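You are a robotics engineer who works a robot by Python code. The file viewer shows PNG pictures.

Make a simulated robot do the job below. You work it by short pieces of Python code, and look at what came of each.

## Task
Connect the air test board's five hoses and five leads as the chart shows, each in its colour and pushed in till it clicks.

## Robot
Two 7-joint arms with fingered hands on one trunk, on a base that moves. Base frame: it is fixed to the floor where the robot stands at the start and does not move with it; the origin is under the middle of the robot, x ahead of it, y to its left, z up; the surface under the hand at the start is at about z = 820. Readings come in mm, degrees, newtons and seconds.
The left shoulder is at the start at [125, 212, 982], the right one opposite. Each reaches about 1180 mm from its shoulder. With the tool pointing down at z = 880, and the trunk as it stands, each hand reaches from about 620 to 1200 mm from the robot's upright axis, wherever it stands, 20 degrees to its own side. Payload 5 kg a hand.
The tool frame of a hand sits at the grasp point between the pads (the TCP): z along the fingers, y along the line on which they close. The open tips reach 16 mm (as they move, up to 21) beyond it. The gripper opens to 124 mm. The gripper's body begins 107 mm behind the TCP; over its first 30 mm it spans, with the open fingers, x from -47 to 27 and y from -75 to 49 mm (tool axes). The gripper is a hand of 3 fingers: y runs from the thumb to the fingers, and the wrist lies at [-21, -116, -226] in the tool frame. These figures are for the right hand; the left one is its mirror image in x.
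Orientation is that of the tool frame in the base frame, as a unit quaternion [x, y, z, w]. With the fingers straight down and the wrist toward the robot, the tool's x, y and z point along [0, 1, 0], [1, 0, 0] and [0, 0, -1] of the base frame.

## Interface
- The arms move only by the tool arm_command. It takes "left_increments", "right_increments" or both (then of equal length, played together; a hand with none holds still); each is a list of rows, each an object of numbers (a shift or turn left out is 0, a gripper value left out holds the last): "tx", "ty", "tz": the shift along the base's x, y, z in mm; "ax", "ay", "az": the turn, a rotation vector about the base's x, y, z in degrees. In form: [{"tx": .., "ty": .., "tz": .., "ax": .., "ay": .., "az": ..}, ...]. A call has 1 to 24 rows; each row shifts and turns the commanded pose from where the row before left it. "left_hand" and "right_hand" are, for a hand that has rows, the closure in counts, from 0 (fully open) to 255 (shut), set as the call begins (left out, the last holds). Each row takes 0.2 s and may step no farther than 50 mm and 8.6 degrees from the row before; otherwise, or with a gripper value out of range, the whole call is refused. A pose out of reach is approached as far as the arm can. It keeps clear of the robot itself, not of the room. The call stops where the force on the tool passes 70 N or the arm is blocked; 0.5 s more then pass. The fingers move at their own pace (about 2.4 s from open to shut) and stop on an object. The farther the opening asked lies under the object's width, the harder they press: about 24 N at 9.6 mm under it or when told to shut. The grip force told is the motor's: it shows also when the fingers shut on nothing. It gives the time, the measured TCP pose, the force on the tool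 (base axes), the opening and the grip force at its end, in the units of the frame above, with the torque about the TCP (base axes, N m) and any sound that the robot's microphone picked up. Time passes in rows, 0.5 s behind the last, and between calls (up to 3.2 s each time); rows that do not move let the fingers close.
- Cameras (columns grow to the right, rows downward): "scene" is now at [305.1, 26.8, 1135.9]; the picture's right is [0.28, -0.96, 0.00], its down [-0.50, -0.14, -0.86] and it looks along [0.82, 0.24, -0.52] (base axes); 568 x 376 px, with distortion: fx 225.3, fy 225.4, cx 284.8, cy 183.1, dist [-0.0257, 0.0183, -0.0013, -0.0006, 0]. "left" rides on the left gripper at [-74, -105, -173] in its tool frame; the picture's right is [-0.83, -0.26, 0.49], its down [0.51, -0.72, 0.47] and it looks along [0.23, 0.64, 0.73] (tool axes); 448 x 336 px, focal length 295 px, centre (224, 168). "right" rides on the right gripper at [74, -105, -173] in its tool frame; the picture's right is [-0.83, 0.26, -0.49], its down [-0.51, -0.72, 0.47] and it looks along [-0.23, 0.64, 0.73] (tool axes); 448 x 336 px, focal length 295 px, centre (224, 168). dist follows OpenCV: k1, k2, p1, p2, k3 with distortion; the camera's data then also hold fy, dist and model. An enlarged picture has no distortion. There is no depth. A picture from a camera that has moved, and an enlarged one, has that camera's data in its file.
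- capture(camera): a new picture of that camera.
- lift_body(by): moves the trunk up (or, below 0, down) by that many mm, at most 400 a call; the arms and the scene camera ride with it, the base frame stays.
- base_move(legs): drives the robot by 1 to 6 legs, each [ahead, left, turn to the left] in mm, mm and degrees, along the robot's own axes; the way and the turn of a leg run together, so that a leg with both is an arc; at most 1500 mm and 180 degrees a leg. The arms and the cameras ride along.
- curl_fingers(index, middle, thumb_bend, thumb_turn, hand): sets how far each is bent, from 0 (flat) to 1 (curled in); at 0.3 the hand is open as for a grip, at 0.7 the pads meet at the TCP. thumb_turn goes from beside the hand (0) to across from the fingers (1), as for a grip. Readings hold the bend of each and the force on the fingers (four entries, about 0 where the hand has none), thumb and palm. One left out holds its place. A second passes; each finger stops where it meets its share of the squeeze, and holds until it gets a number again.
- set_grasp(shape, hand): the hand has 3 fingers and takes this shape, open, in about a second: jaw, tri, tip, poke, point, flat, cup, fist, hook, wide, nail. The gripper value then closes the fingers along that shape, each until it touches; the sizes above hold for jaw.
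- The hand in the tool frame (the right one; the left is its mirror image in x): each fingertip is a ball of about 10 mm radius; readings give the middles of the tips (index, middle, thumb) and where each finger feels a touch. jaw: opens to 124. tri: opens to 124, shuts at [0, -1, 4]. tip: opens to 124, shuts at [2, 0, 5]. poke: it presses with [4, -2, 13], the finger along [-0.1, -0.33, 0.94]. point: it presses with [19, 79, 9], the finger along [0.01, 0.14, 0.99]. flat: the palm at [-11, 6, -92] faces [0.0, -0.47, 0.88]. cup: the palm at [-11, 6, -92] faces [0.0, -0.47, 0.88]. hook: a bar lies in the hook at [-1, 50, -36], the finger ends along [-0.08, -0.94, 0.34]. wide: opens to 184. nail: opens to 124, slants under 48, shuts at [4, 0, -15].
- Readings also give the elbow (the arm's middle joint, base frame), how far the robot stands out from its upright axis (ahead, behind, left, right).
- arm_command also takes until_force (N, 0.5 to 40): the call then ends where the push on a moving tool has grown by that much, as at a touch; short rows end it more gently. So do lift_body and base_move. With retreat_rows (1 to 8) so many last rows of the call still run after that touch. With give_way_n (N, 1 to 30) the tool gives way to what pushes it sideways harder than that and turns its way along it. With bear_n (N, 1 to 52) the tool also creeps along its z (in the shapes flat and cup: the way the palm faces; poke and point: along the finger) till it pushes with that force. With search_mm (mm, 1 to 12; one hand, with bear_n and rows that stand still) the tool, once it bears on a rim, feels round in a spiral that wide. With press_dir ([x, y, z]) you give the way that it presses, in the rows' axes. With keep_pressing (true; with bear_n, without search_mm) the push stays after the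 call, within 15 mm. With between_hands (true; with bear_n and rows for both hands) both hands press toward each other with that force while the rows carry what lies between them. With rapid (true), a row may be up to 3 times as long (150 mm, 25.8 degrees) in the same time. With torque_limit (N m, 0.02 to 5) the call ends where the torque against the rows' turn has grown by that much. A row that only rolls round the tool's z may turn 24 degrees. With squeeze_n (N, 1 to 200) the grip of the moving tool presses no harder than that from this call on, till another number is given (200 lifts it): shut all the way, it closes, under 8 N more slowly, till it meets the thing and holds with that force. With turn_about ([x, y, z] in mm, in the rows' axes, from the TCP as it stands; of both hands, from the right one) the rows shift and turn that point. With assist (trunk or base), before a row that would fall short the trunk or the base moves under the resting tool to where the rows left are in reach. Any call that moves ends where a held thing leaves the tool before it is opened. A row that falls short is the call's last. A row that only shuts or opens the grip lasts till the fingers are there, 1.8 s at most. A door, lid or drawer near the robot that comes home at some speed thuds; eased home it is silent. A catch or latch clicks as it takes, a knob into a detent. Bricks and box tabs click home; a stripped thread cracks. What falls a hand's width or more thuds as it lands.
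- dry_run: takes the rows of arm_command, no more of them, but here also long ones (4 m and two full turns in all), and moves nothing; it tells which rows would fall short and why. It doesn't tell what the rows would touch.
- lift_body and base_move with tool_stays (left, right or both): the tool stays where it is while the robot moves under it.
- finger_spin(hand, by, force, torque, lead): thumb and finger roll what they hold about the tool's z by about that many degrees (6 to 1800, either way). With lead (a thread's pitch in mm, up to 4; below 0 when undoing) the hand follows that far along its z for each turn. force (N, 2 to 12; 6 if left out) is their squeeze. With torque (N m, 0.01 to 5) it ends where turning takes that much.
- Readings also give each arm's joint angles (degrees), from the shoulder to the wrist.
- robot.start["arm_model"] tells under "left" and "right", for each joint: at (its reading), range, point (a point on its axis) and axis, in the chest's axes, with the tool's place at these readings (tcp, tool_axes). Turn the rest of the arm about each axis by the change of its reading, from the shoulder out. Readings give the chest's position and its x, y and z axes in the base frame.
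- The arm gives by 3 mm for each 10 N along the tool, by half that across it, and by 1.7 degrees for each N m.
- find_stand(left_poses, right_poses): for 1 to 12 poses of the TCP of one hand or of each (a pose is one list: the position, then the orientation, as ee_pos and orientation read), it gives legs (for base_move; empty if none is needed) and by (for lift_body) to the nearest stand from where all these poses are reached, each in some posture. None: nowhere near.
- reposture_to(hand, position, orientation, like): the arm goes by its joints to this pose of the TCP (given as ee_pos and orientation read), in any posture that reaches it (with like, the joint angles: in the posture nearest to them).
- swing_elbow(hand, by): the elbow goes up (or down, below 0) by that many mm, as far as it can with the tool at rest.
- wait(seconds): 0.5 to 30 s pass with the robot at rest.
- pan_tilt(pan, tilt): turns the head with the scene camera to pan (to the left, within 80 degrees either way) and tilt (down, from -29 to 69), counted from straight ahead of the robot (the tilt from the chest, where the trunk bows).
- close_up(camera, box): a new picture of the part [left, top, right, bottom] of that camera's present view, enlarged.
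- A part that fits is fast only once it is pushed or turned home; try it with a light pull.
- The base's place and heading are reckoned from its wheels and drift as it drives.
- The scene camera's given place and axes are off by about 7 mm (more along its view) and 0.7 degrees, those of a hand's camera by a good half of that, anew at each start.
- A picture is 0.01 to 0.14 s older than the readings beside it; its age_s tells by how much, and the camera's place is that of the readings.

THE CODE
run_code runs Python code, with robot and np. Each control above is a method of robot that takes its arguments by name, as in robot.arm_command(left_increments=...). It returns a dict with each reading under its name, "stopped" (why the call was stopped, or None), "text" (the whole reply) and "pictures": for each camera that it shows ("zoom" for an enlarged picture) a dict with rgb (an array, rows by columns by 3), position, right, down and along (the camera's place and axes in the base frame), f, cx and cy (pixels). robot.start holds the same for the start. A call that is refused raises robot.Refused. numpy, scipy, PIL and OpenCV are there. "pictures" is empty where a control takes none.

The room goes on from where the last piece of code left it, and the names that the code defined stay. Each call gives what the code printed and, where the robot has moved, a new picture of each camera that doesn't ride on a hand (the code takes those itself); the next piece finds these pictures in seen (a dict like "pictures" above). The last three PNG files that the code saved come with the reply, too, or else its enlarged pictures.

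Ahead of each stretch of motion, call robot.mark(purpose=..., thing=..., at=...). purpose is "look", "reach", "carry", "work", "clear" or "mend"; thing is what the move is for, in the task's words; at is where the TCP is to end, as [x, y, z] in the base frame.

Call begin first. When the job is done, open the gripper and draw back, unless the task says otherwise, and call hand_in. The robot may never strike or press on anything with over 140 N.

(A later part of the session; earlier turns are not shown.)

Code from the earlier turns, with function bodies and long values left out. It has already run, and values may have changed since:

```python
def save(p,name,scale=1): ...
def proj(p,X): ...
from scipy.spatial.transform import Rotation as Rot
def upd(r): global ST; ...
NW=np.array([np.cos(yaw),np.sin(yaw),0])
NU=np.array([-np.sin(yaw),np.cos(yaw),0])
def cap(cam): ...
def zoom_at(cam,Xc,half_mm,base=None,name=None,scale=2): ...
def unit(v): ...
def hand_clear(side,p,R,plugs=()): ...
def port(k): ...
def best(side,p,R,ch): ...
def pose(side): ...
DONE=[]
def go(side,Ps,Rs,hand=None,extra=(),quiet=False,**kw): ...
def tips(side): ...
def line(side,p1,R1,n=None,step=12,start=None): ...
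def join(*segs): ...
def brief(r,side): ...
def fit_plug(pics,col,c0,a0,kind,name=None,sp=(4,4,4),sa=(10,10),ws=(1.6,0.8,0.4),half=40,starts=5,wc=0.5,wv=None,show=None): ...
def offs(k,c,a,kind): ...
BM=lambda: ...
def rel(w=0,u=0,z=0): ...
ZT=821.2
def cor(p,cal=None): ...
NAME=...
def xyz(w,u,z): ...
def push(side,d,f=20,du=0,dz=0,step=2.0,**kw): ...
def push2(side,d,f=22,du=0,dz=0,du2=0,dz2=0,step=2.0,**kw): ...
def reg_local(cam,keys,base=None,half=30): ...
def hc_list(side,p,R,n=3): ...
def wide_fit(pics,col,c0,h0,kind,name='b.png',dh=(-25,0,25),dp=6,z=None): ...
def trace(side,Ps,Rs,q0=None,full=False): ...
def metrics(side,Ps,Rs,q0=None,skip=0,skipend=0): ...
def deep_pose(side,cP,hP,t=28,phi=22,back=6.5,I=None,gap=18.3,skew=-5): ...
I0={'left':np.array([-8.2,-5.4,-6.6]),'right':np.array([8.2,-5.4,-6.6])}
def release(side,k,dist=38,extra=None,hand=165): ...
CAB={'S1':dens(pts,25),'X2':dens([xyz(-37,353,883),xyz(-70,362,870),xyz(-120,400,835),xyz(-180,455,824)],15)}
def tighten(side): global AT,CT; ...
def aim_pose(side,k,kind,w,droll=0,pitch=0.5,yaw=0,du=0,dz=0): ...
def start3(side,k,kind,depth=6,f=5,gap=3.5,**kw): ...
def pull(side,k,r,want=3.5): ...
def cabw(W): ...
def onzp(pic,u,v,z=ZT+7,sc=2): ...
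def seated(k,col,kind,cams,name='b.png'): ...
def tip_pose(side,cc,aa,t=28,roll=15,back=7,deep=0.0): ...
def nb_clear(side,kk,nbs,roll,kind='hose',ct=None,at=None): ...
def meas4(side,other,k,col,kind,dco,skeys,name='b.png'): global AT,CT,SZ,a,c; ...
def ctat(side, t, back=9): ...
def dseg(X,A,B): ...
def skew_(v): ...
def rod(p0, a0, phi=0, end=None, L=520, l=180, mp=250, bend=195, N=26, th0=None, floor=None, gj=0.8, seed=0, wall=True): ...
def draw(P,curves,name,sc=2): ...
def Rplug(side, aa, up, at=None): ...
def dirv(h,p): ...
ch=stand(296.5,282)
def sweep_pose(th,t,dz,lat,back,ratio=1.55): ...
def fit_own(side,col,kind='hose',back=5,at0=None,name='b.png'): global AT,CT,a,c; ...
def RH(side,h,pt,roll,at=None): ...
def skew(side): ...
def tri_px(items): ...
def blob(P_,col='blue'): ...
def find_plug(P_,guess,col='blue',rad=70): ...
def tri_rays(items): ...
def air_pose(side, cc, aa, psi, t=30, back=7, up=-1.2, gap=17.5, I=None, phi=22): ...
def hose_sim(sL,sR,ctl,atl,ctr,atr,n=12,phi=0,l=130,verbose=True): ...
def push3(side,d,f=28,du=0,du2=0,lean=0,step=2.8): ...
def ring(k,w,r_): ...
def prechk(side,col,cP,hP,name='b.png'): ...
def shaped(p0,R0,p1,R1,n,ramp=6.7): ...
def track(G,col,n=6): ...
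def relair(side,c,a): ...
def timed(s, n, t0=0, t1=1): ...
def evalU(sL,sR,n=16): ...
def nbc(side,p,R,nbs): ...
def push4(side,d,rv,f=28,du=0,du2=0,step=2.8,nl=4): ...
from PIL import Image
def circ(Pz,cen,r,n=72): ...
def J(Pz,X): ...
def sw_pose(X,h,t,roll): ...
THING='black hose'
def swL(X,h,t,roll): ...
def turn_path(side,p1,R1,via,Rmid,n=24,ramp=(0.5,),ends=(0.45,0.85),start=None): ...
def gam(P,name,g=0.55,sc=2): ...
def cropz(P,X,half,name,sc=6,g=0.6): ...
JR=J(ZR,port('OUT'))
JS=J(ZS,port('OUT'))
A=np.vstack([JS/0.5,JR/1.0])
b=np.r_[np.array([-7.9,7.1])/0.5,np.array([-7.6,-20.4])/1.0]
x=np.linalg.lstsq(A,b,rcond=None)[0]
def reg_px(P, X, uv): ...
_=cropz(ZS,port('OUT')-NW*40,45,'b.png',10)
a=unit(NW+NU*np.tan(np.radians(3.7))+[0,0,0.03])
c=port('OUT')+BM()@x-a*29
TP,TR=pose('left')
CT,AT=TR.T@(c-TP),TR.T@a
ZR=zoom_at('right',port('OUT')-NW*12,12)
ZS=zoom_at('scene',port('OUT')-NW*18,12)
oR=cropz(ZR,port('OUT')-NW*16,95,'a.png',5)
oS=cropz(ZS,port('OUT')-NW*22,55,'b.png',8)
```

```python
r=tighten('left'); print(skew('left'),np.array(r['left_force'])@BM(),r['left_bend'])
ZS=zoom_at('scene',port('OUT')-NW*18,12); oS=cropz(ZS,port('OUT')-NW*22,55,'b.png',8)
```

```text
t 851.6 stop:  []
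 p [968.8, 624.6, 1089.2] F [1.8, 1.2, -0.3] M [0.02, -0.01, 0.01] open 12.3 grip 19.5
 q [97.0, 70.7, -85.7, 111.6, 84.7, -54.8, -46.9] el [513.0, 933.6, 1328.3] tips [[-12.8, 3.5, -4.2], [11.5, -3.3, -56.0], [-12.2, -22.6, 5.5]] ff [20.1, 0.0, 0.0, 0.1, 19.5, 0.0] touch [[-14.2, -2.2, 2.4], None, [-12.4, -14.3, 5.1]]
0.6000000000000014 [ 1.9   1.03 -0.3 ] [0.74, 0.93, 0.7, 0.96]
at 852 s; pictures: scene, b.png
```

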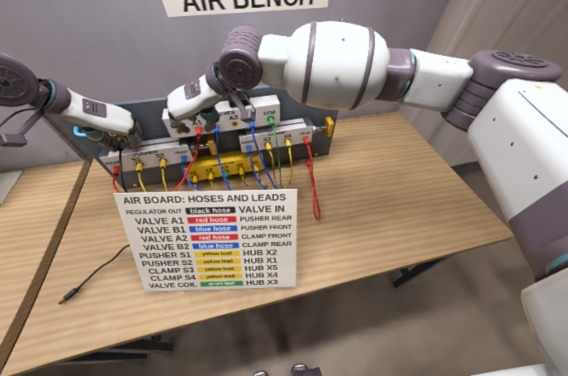

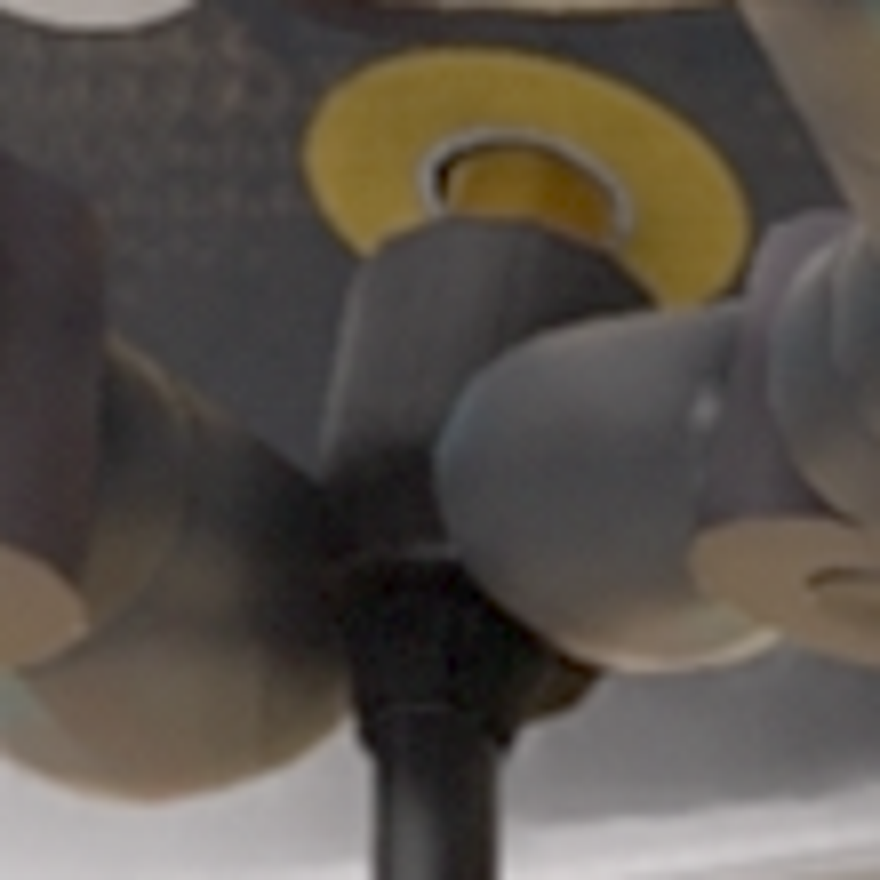

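```python
p,R=pose('left'); T=np.array(tips('left')); ax=unit(T[0]-T[2]); mid=(T[0]+T[2])/2; ax=ax*np.sign(np.cross(ax,NW)@(-R[:,2])); print(ax@BM())
rv=ax*4-NU*1.5
dR=Rot.from_rotvec(np.radians(rv)).as_matrix(); pe=mid+dR@(p-mid)+NW*11.5+NU*2; print(hc_list('left',pe,dR@R))
robot.mark(purpose='work',thing=THING+' into '+NAME['OUT'],at=[float(x) for x in pe.round()])
r=push4('left',21.5,rv,f=27,du=2.0,du2=1.0)
ZR=zoom_at('right',port('OUT')-NW*12,12); ZS=zoom_at('scene',port('OUT')-NW*18,12)
oR=cropz(ZR,port('OUT')-NW*12,115,'a.png',4); oS=cropz(ZS,port('OUT')-NW*22,55,'b.png',8)
```

```text
[-0.04 -1.    0.09]
[(17, 4.5), (13, 4.9), (12, 16.4)]
stop None [] F(wuz) [-21.39  -0.06   1.7 ] open 13.3 grip 21.1 tips [[-11.8, 4.4, -2.9], [-19.5, -21.7, 5.2]] ff [20.7, 0.9, 0.1, 0.1, 21.0, 0.1] [[-15.8, 0.1, 4.8], [24.4, 27.0, -31.9], [-19.7, -14.7, 3.7]]
at 854 s; pictures: scene, a.png, b.png
```

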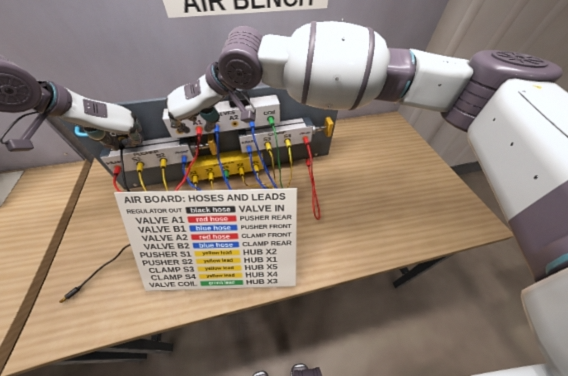

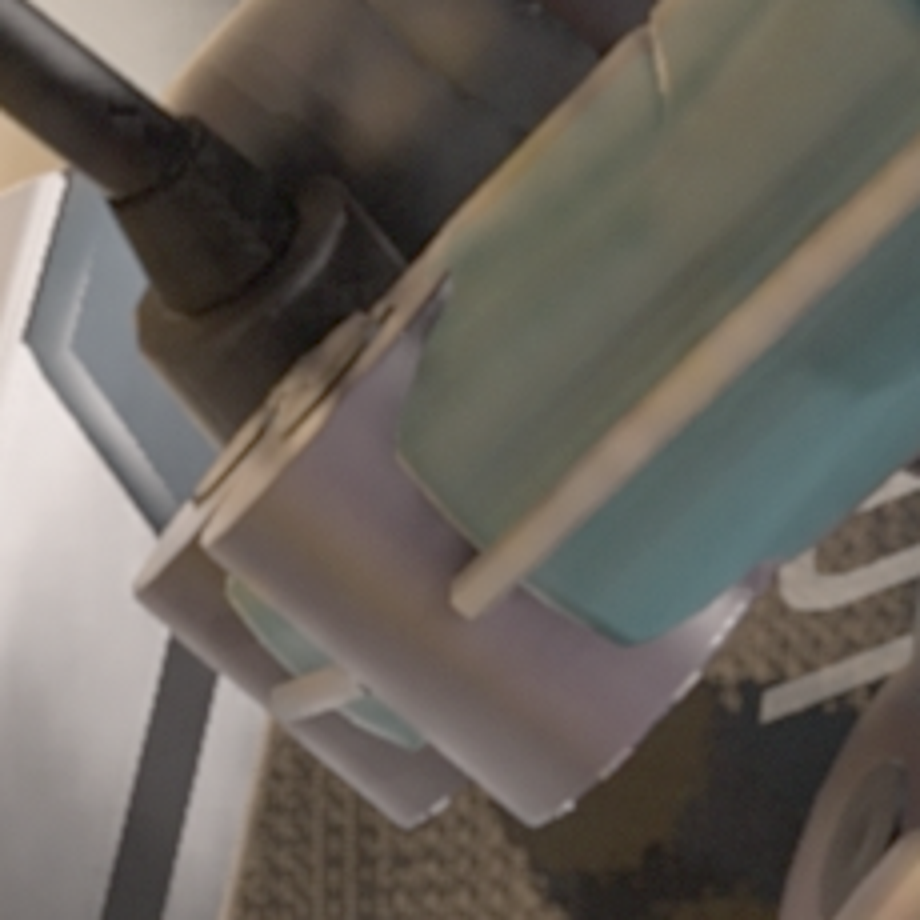

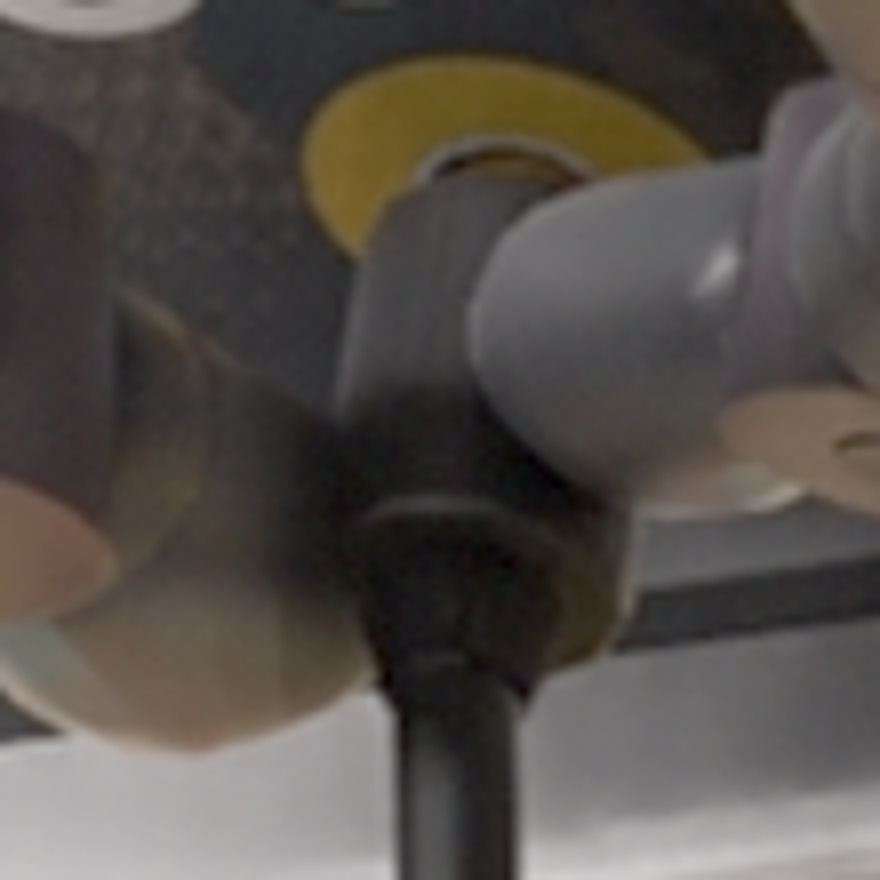

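```python
cc=port('OUT')-NW*(14+6.2)
p,R=pose('left'); print((R[:,1]@BM()).round(2),(R[:,2]@BM()).round(2))
for roll in (-12,-6,0):
    pt,Rt,ctt,att=tip_pose('left',cc,NW,t=28,roll=roll,back=8.5); print(roll,hc_list('left',pt+NW*8,Rt),round(np.degrees(np.linalg.norm(Rot.from_matrix(Rt@R.T).as_rotvec()))),((pt-p)@BM()).round())
pt,Rt,ctt,att=tip_pose('left',cc,NW,t=28,roll=-6,back=8.5)
robot.mark(purpose='mend',thing='black hose plug at REGULATOR OUT: regrip after the pads slid',at=[float(x) for x in pt.round()])
r=push('left',-10.5,f=30,step=3.5)
ZS=zoom_at('scene',port('OUT')-NW*18,12); oS=cropz(ZS,port('OUT')-NW*22,55,'b.png',8)
```

```text
[ 0.15 -0.97 -0.2 ] [ 0.49  0.25 -0.83]
-12 [(13, 14.0), (17, 15.7), (11, 25.3)] 9 [-19.   8.  -5.]
-6 [(13, 12.9), (17, 15.7), (11, 25.3)] 11 [-19.   8.  -5.]
0 [(13, 12.4), (17, 15.7), (11, 25.3)] 15 [-19.   9.  -5.]
stop None [] F(wuz) [ 2.61 -0.04  3.5 ] M [0.02, 0.03, -0.02] open 12.6 grip 20.4 p [979.5, 626.5, 1091.3] tips [-11.5, 3.9, -2.4] [-13.3, -22.2, 5.9] ff [21.3, 0.0, 0.1, 0.1, 19.0, 0.0]
at 855 s; pictures: scene, b.png
```

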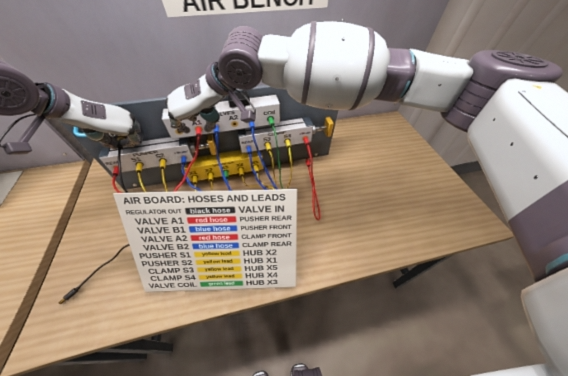

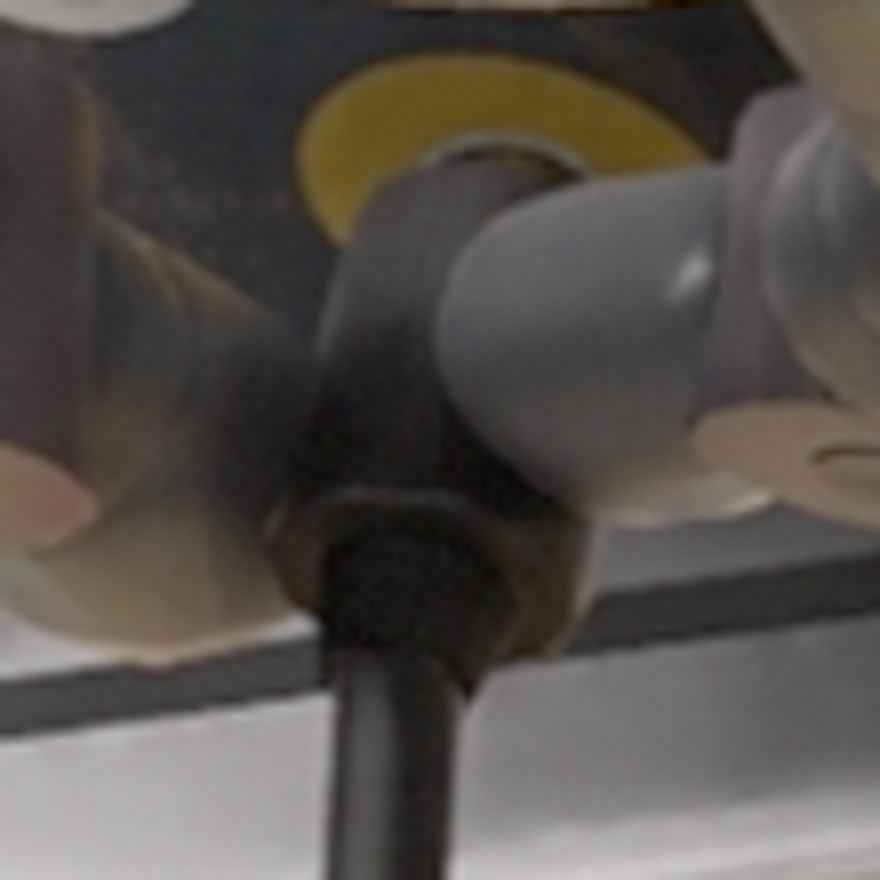

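```python
pt,Rt,ctt,att=tip_pose('left',port('OUT')-NW*(14+5.6),NW,t=28,roll=-7,back=9)
p,R=pose('left')
s=join((np.array([p,p+NW*0.8,p+NW*0.3]),np.array([R]*3)),line('left',pt,Rt,4,start=(p+NW*0.3,R)))
r=go('left',*s,hand=190,until_force=6)
dcR=reg_local('right',['IN']); dcS=reg_local('scene',['A2'])
pics=[]
for cam,dc in (('right',dcR),('scene',dcS)):
    z=zoom_at(cam,port('OUT')-NW*18,40); z['dc']=dc; pics.append(z)
cc,aa=fit_plug(pics,'black',port('OUT')-NW*19.5,NW,'hose','b.png',sp=(2,0.7,0.7),sa=(3,3)); offs('OUT',cc,aa,'hose')
im=np.array(Image.open('b.png').convert('RGB')); Image.fromarray((255*(im/255.)**0.55).astype(np.uint8)).save('b.png')
print([((t-cc)@BM()).round(1) for t in tips('left')])
z=zoom_at('left',port('OUT')-NW*25,40); gam(z,'a.png')
```

```text
t 856.7 stop: stopped in row 2 (left hand): the force on the tool changed by as much as was asked; the commanded pose now lies on the row's line, as far along as the tool got []
 p [976.8, 627.6, 1088.5] F [-13.0, 0.5, -3.6] M [0.08, 0.22, -0.24] open 37.5 grip 0.0
 q [95.4, 71.9, -85.1, 113.0, 80.3, -50.7, -46.7] el [505.6, 935.9, 1328.3] tips [[-1.9, 28.3, 4.6], [11.5, -3.3, -56.0], [-0.4, -27.9, 3.5]] ff [12.1, 0.0, 0.0, 0.0, 0.0, 0.0] touch [[4.9, 28.5, 15.0], None, None]
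reg right ['IN'] [-1.41  0.1  -0.   -0.01 -0.1   0.02] rms 0.11
reg scene ['A2'] [ 0.01  0.04  0.01 -0.01  0.   -0.  ] rms 0.01
fit shift [ 1.09 -0.18 -0.8   0.5   1.63] score 0.25 2nd [ 0.01 -0.02 -0.01 -0.07  0.01]
tip-port: w 10.58 u 0.07 z 0.03 axis yaw 0.5 pitch 1.6
[array([  9.8, -33.6,  -3.8]), array([-13.3, -17.8,  59.9]), array([ 2.3, 20.6,  9.2])]
at 857 s; pictures: scene, b.png, a.png
```

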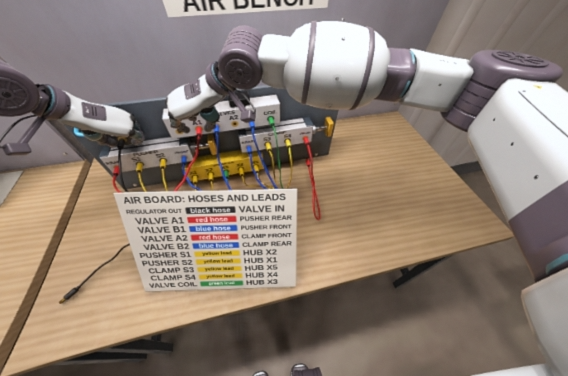

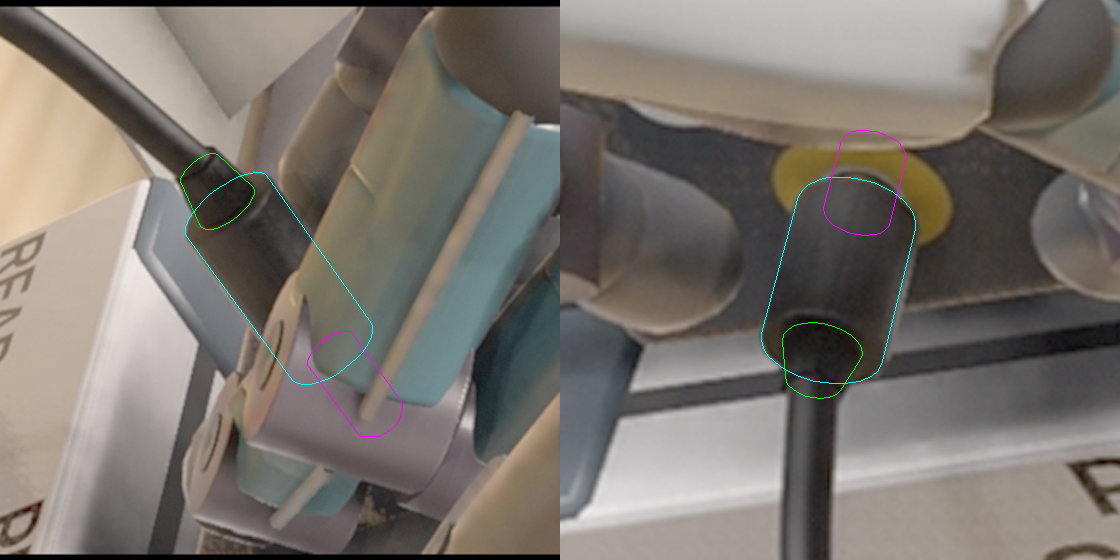

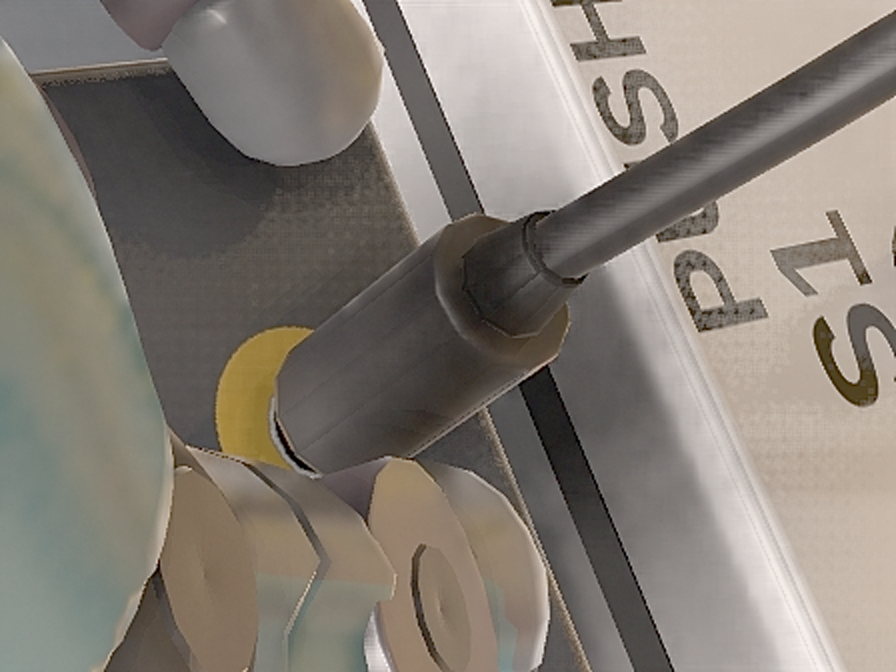

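```python
pt,Rt,ctt,att=tip_pose('left',cc,NW,t=28,roll=-7,back=9)
p,R=pose('left')
r=go('left',*line('left',pt-NW*4,Rt,4))
print([((t-cc)@BM()).round(1) for t in tips('left')], ((pose('left')[0]-pt)@BM()).round(1))
dcS=reg_local('scene',['A2']); ZS=zoom_at('scene',port('OUT')-NW*22,30); ZS['dc']=dcS; gam(ZS,'b.png')
z=zoom_at('left',port('OUT')-NW*25,40); gam(z,'a.png')
```

```text
t 858.0 stop:  []
 p [960.6, 631.8, 1087.1] F [-0.6, 0.0, -0.2] M [-0.04, 0.02, 0.02] open 35.7 grip 0.0
 q [93.5, 74.5, -83.3, 110.5, 96.2, -49.2, -63.1] el [484.8, 940.9, 1324.6] tips [[-1.1, 27.8, 4.7], [11.5, -3.3, -56.0], [-0.8, -26.4, 3.8]] ff [0.0, 0.1, 0.0, 0.1, 0.1, 0.0] touch None
[array([ -9.1, -28.7,  -2.6]), array([-27.3,  -5. ,  60. ]), array([-10. ,  25. ,   4.7])] [-1.1 -0.3  0.8]
reg scene ['A2'] [-0.01  0.05  0.01 -0.01 -0.   -0.  ] rms 0.01
at 858 s; pictures: scene, b.png, a.png
```

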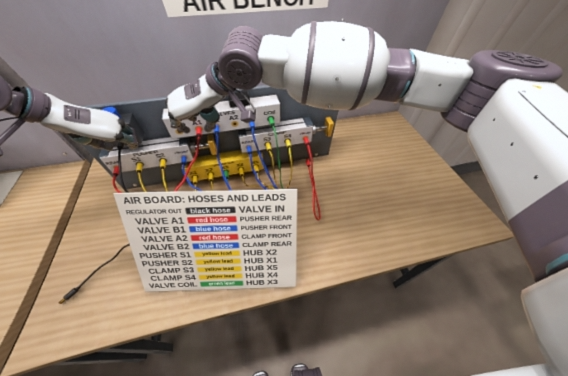

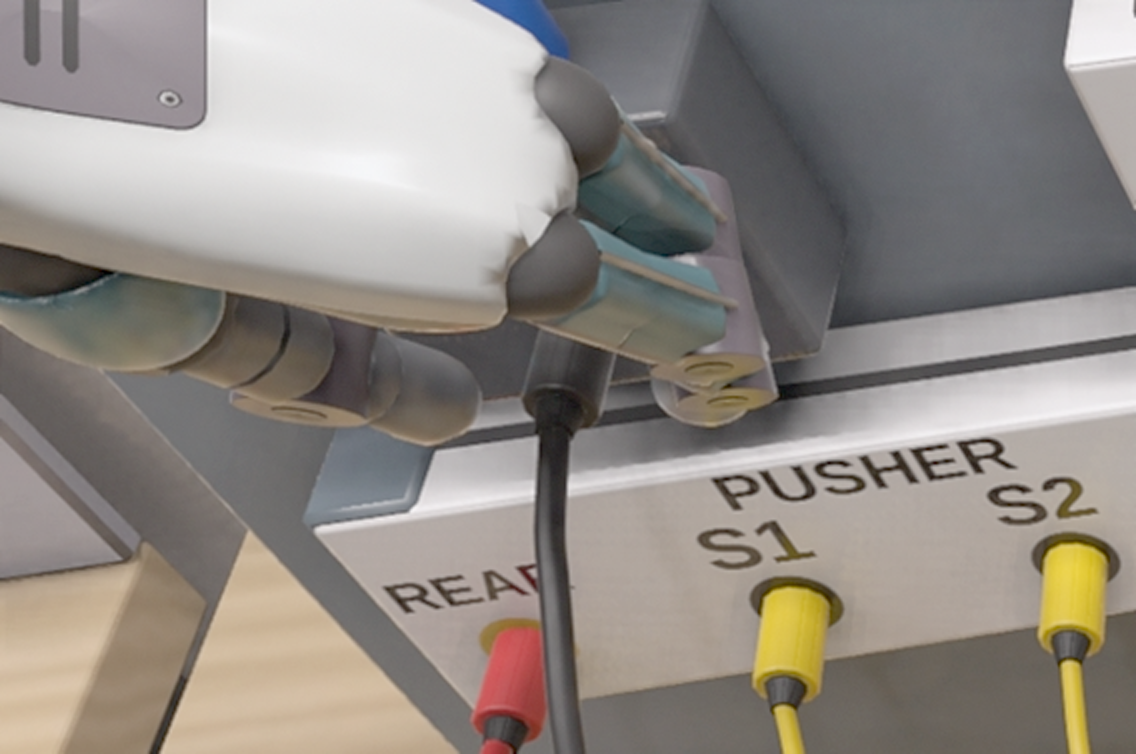

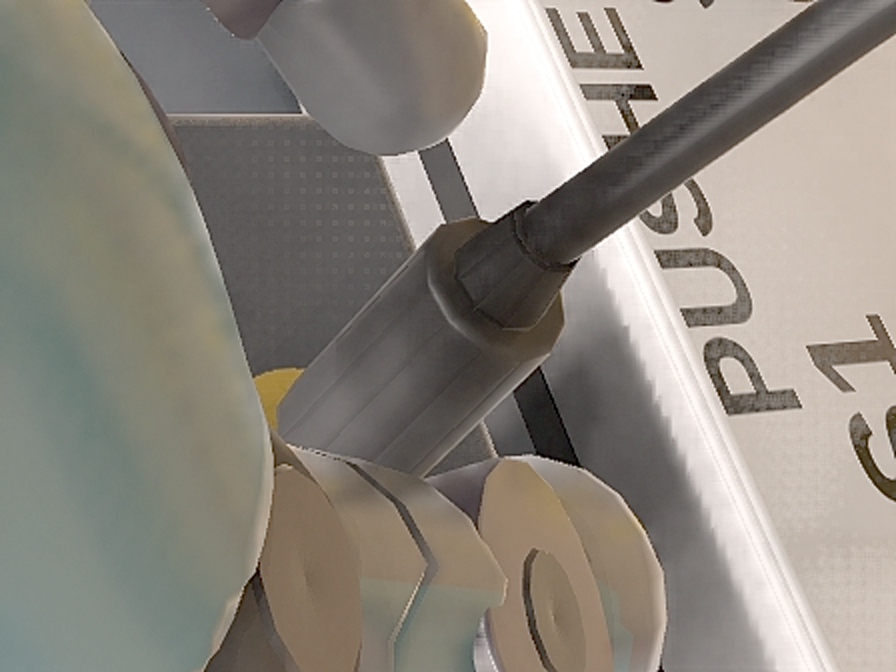

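```python
r=upd(robot.arm_command(left_increments=[rel(2.5,0.6,-1.0)]))
r=upd(robot.arm_command(left_increments=[rel(0,0,0)],left_hand=255)); brief(r,'left')
print([((t-cc)@BM()).round(1) for t in tips('left')], np.array(r['left_force'])@BM())
ZS=zoom_at('scene',port('OUT')-NW*18,12); oS=cropz(ZS,port('OUT')-NW*22,55,'b.png',8)
```

```text
t 860.3 stop:  []
 p [963.6, 633.4, 1087.3] F [4.8, 1.2, 1.1] M [-0.05, -0.06, 0.11] open 9.3 grip 23.9
 q [93.5, 74.3, -83.2, 110.2, 96.1, -49.2, -63.1] el [485.9, 943.8, 1325.7] tips [[-5.3, 11.7, 5.3], [12.4, -5.4, -63.3], [-0.3, -16.6, 3.6]] ff [20.0, 0.1, 0.0, 0.1, 20.9, 0.0] touch [[-5.2, 6.1, 4.6], None, [-1.4, -8.3, 3.8]]
[array([ -9.6, -11.1,  -3. ]), array([-26.8,  -2.5,  67.3]), array([-6.4, 16.6,  4.2])] [4.89 0.76 1.1 ]
at 860 s; pictures: scene, b.png
```

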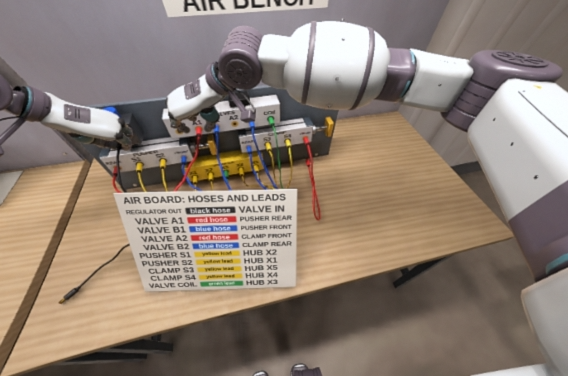

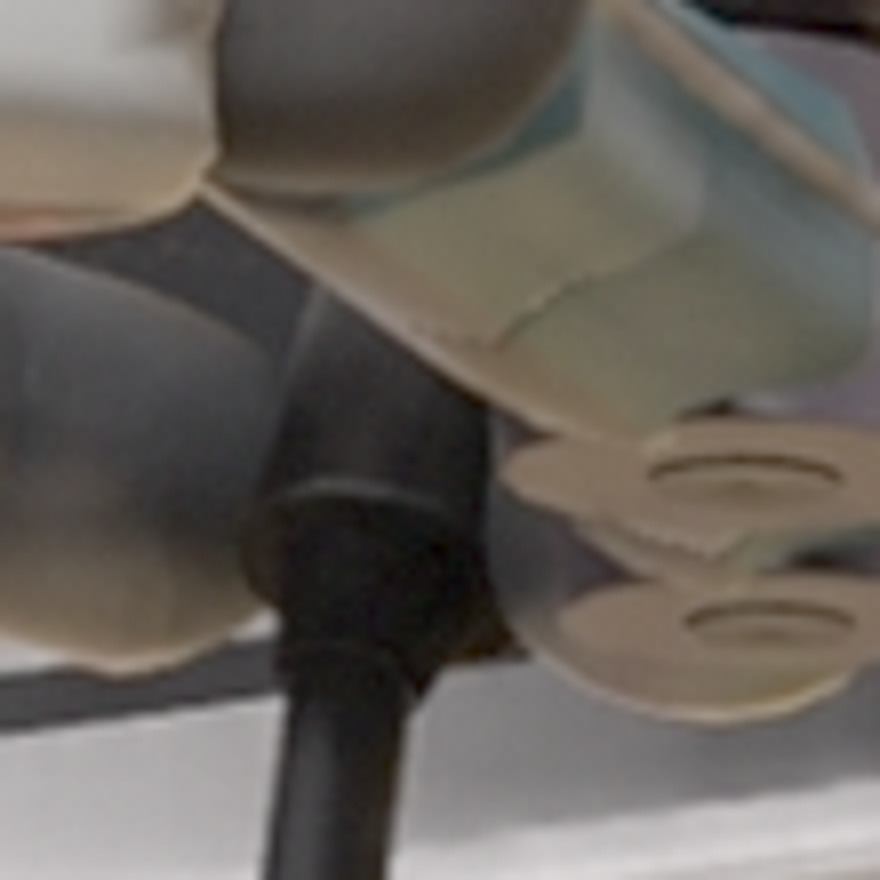

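```python
robot.mark(purpose='work',thing=THING+' into '+NAME['OUT'],at=[float(x) for x in (pose('left')[0]+NW*10).round()])
r=push2('left',19.5,f=30,du=-1.2,dz=-0.2,step=2.8)
dcR=reg_local('right',['IN']); dcS=reg_local('scene',['A2'])
seated('OUT','black','hose',[('right',dcR),('scene',dcS)])
im=np.array(Image.open('b.png').convert('RGB')); Image.fromarray((255*(im/255.)**0.55).astype(np.uint8)).save('b.png')
z=zoom_at('left',port('OUT')-NW*20,40); gam(z,'a.png')
```

```text
stop None ['heard: snap'] F(wuz) [-23.56   2.65   2.  ] M [0.0, 0.07, 0.11] open 9.2 grip 23.4 p [972.2, 633.1, 1087.2] tips [-7.4, 12.1, 5.3] [-5.1, -16.2, 3.7] ff [23.8, 0.1, 0.0, 0.1, 26.6, 0.0]
reg right ['IN'] [-0.47 -1.54  0.22  0.11 -0.04  0.  ] rms 0.12
reg scene ['A2'] [ 0.02  0.04  0.01 -0.01  0.   -0.  ] rms 0.01
fit shift [ 0.98  0.03 -0.77  2.63 -0.72] score 0.14 2nd [-0.   -0.07  0.06 -1.    0.62]
OUT tip-port: w 15.45 u 1.36 z -1.13 axis yaw 2.6 pitch -0.7
at 862 s; pictures: scene, b.png, a.png
```

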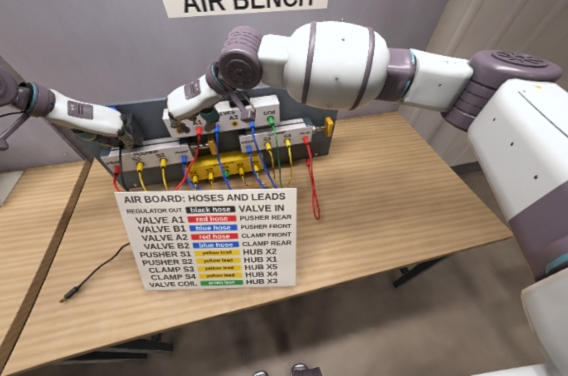

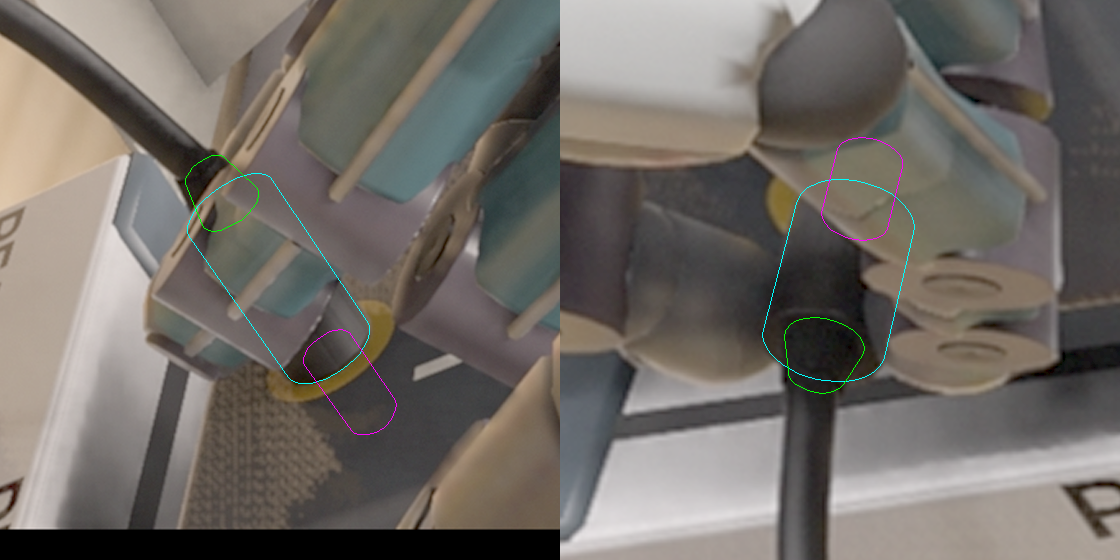

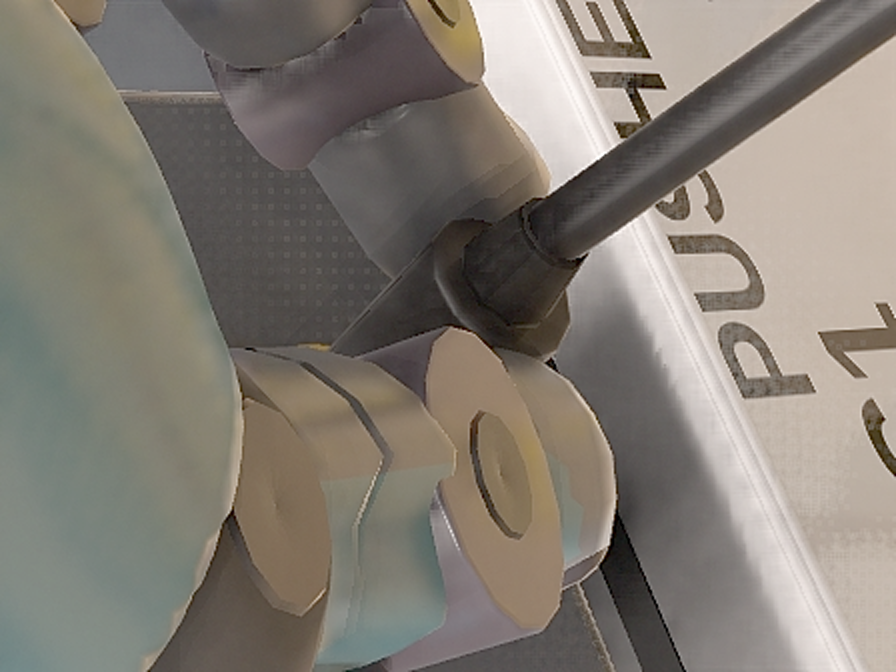

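```python
r=pull('left','OUT',r,want=4.5)
dcR=reg_local('right',['IN']); dcS=reg_local('scene',['A2'])
seated('OUT','black','hose',[('right',dcR),('scene',dcS)],name='c.png')
if np.array(r['left_force'])@NW>1:
    DONE.append('OUT')
    r=release('left','OUT',dist=38,hand=180)
zs=zoom_at('scene',np.array([800,720,ZT+80]),300,name='a.png')
zr=zoom_at('right',xyz(-150,620,930),190,name='b.png')
save(cap('left'),'c.png',2)
```

```text
stop None [] F(wuz) [3.58 1.78 2.4 ] M [0.0, -0.07, 0.11] open 9.1 grip 24.3 p [969.6, 634.6, 1087.2] tips [-7.4, 12.1, 5.3] [-1.6, -16.1, 3.4] ff [21.7, 0.1, 0.1, 0.1, 23.7, 0.1]
reg right ['IN'] [-0.27 -1.09  0.16  0.08 -0.02  0.  ] rms 0.09
reg scene ['A2'] [-0.01  0.07  0.02 -0.01 -0.   -0.  ] rms 0.01
fit shift [ 0.08  0.17 -0.35 -0.54  0.15] score 0.13 2nd [ 0.01 -0.    0.    0.1  -0.02]
OUT tip-port: w 14.58 u -0.11 z -0.28 axis yaw -0.5 pitch 0.2
t 865.5 stop:  []
 p [941.9, 630.4, 1120.0] F [0.2, 0.2, 0.1] M [0.02, 0.01, 0.02] open 37.9 grip 0.0
 q [94.3, 76.3, -80.4, 113.6, 96.6, -52.3, -60.9] el [472.3, 946.4, 1334.7] tips [[-1.7, 28.3, 5.3], [12.1, -5.3, -58.1], [0.4, -29.5, 1.9]] ff [0.0, 0.0, 0.0, 0.0, 0.0, 0.0] touch None
at 866 s; pictures: scene, a.png, b.png, c.png
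```

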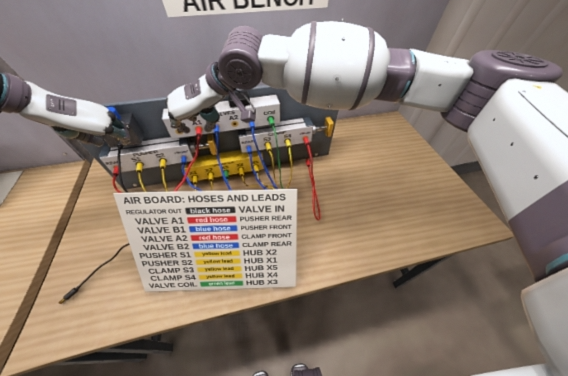

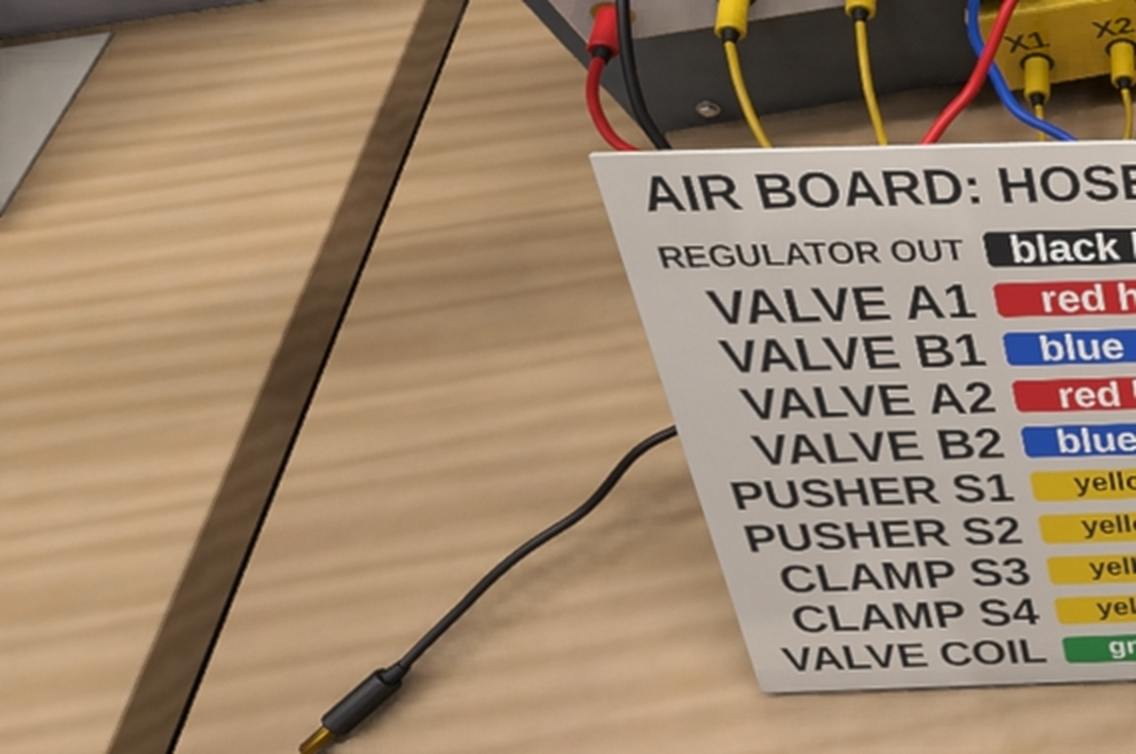

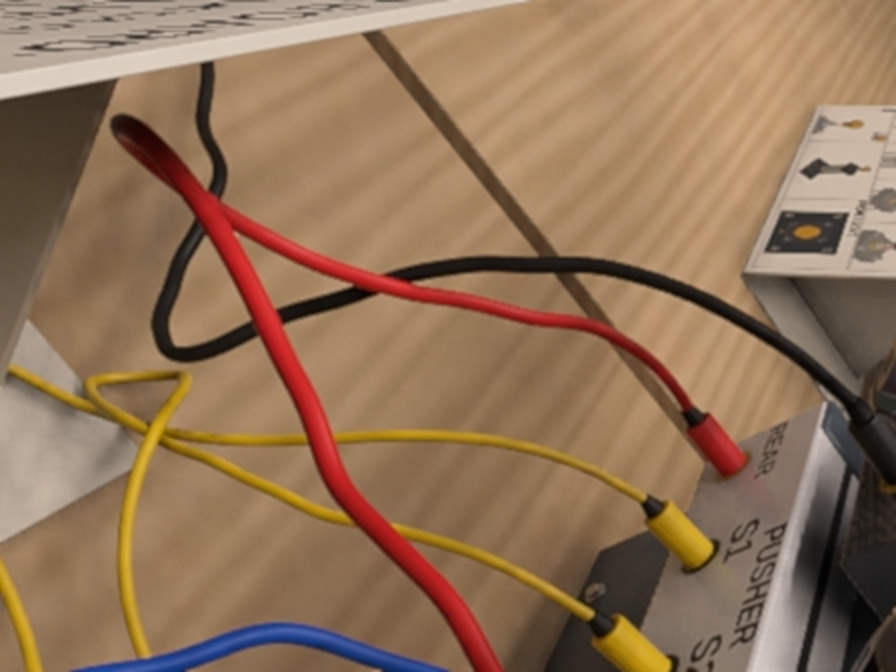

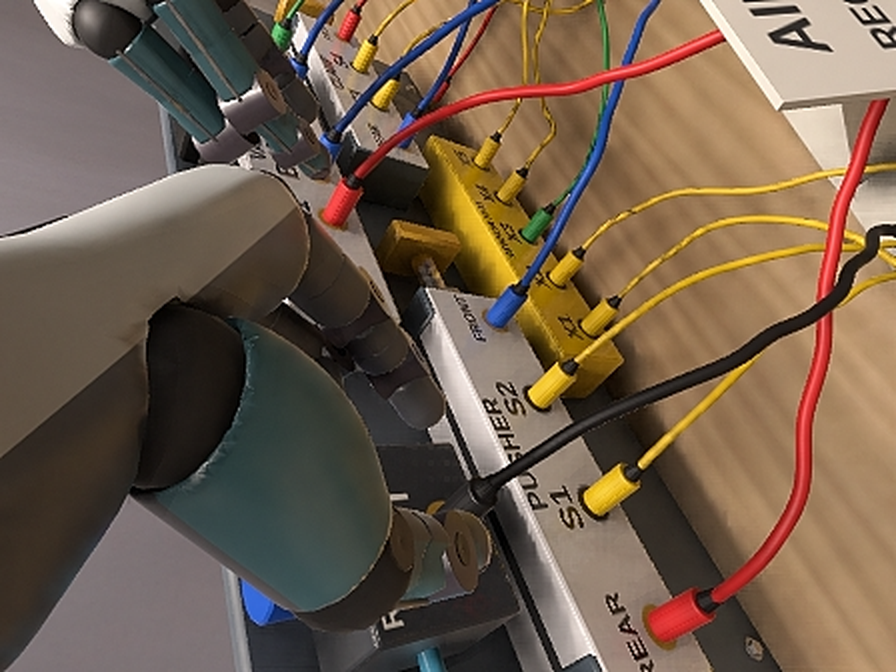

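```python
X0=onzp(zs,362,702); X1=onzp(zs,305,752); h0=np.degrees(np.arctan2(*(X1-X0)[1::-1])); print(X0,h0)
zp=zoom_at('scene',X0,50); zp['dc']=dcS
cP,hP=wide_fit([zp],'black',X0,h0,'hose',dh=(0,),dp=3,name='a.png')
CAB['OUT']=cabw([(-36,548,1080),(-80,552,1062),(-120,556,1010),(-150,550,940),(-185,535,860),(-210,560,838),(-250,620,845),(-300,680,830)])
CAB['A1']=cabw([(-36,338,1080),(-75,345,1068),(-130,375,1030),(-190,420,985),(-215,460,950),(-170,530,945),(-110,595,955),(-70,612,970),(-36,613,980)])
zr['dc']=dcR; Lp=cap('left'); draw(cor(zr),[CAB['OUT'],CAB['A1']],'b.png'); draw(cor(Lp),[CAB['OUT'],CAB['A1']],'c.png')
for t in (31,35,38):
    pg,Rg,ctg,atg=deep_pose('left',cP,hP+1.0,I=I0['left'],back=8,t=t); print(t,hand_clear('left',pg,Rg,DONE),best('left',pg,Rg,ch))
```

```text
[669.73 811.91 828.2 ] 138.53709785620458
plug [670.29 812.49 828.2 ] heading 138.8 score 0.52
31 {'table': (5, 12), 'board': (183, 16), 'chart': (69, 14), 'plugs': (141, 14), 'cable': (64, 11)} (128, 28, array([  89.,   78., -114.,  113., -127.,   87.,  -92.]), array([ 449.,  952., 1305.]))
35 {'table': (5, 12), 'board': (171, 16), 'chart': (68, 16), 'plugs': (136, 14), 'cable': (62, 14)} (114, 23, array([  88.,   76., -112.,  112., -126.,   92.,  -93.]), array([ 465.,  947., 1298.]))
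38 {'table': (5, 12), 'board': (163, 16), 'chart': (60, 16), 'plugs': (128, 16), 'cable': (55, 14)} (103, 21, array([  99.,   72., -126.,  111.,   56.,  -91.,   90.]), array([ 495.,  938., 1316.]))
at 866 s; pictures: a.png, b.png, c.png
```

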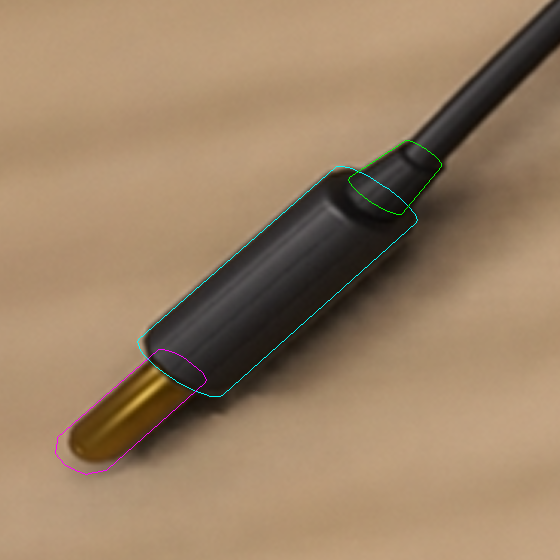

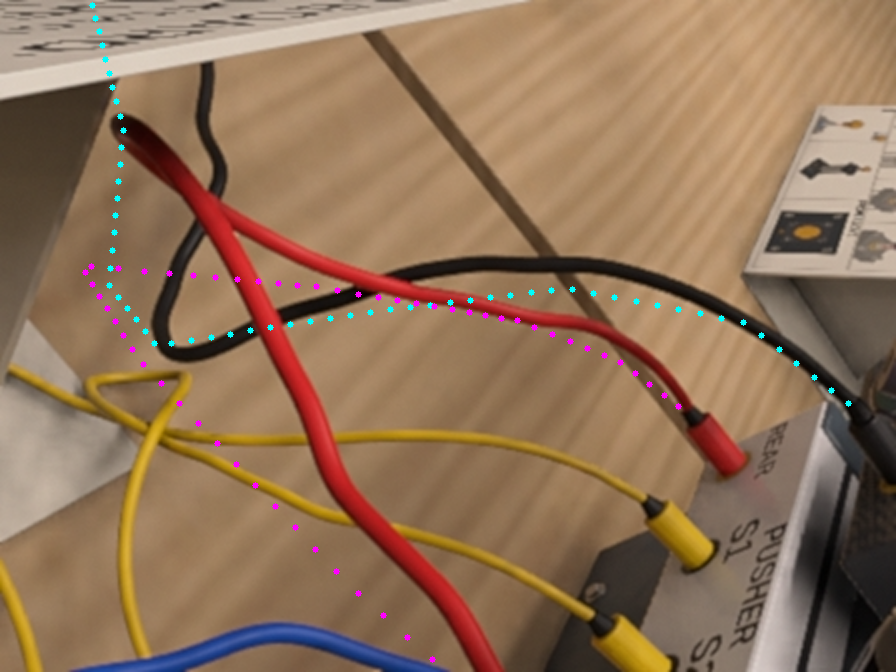

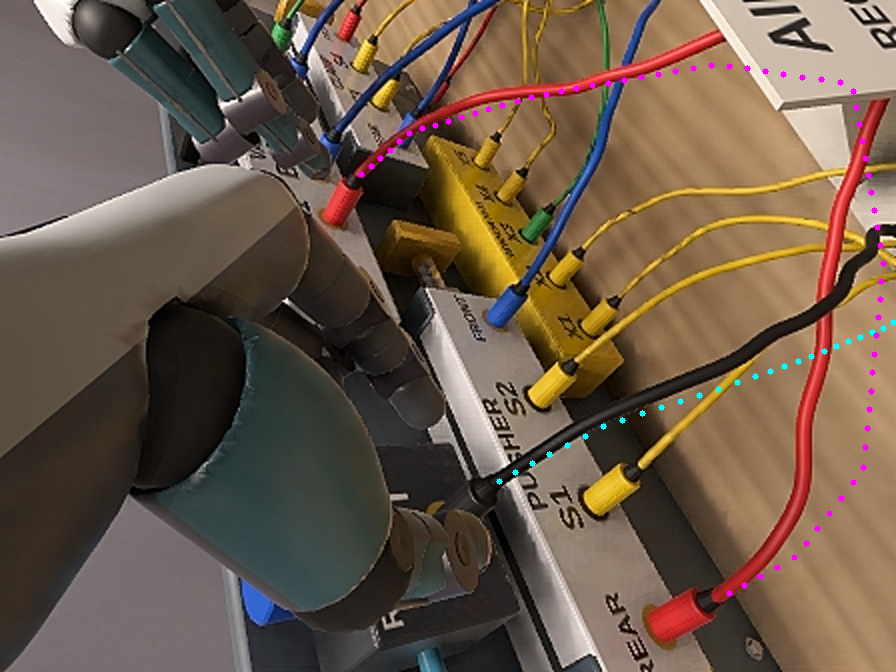

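```python
cB2,hB2=cP,hP
pg,Rg,ctg,atg=deep_pose('left',cP,hP+1.0,I=I0['left'],back=8,t=32); ph=pg+[0,0,42]
pm,Rm=swL([810,835,1000],68,30,-14)
for via in ([xyz(-95,600,1125),np.array([800,790,1060.]),np.array([690,838,935.])],[xyz(-95,610,1125),np.array([810,810,1060.]),np.array([690,850,935.])]):
    s=turn_path('left',ph,Rg,via,Rm,n=20); trace('left',*s); print(metrics('left',*s))
```

```text
deg/row 7.37
n 20 {'table': (47, 12, 'r20'), 'board': (43, 13, 'r0'), 'chart': (48, 14, 'r18'), 'plugs': (55, 12, 'r0'), 'margin': (13, 4, 'r9'), 'self': (32, 0, 'r0')} dq 10 q [ 79.  81. -97. 116.  53. -95.  84.]
{'defc': 7.361756450999707, 'cl': 42.36175645099971, 'clend': 59.244800673643795, 'm': 13.056667014275092, 'mend': 20.35230457507528, 'dq': 10.557082448275558, 'q': array([ 78.95,  80.81, -96.77, 116.25,  53.46, -94.65,  83.83]), 'err': np.float64(1.7921816946005038), 'n': 20}
deg/row 7.37
n 20 {'table': (47, 12, 'r20'), 'board': (43, 13, 'r0'), 'chart': (52, 14, 'r18'), 'plugs': (54, 12, 'r1'), 'margin': (15, 4, 'r11'), 'self': (32, 0, 'r0')} dq 10 q [ 79.  81. -97. 116.  53. -95.  84.]
{'defc': 7.361756450999707, 'cl': 42.36175645099971, 'clend': 59.244800673643795, 'm': 15.391542746265657, 'mend': 20.384422827432218, 'dq': 10.227381241163329, 'q': array([ 79.18,  80.81, -97.03, 116.25,  53.48, -94.62,  83.86]), 'err': np.float64(1.7921816946005038), 'n': 20}
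at 866 s; pictures: none, as the robot has not moved
```

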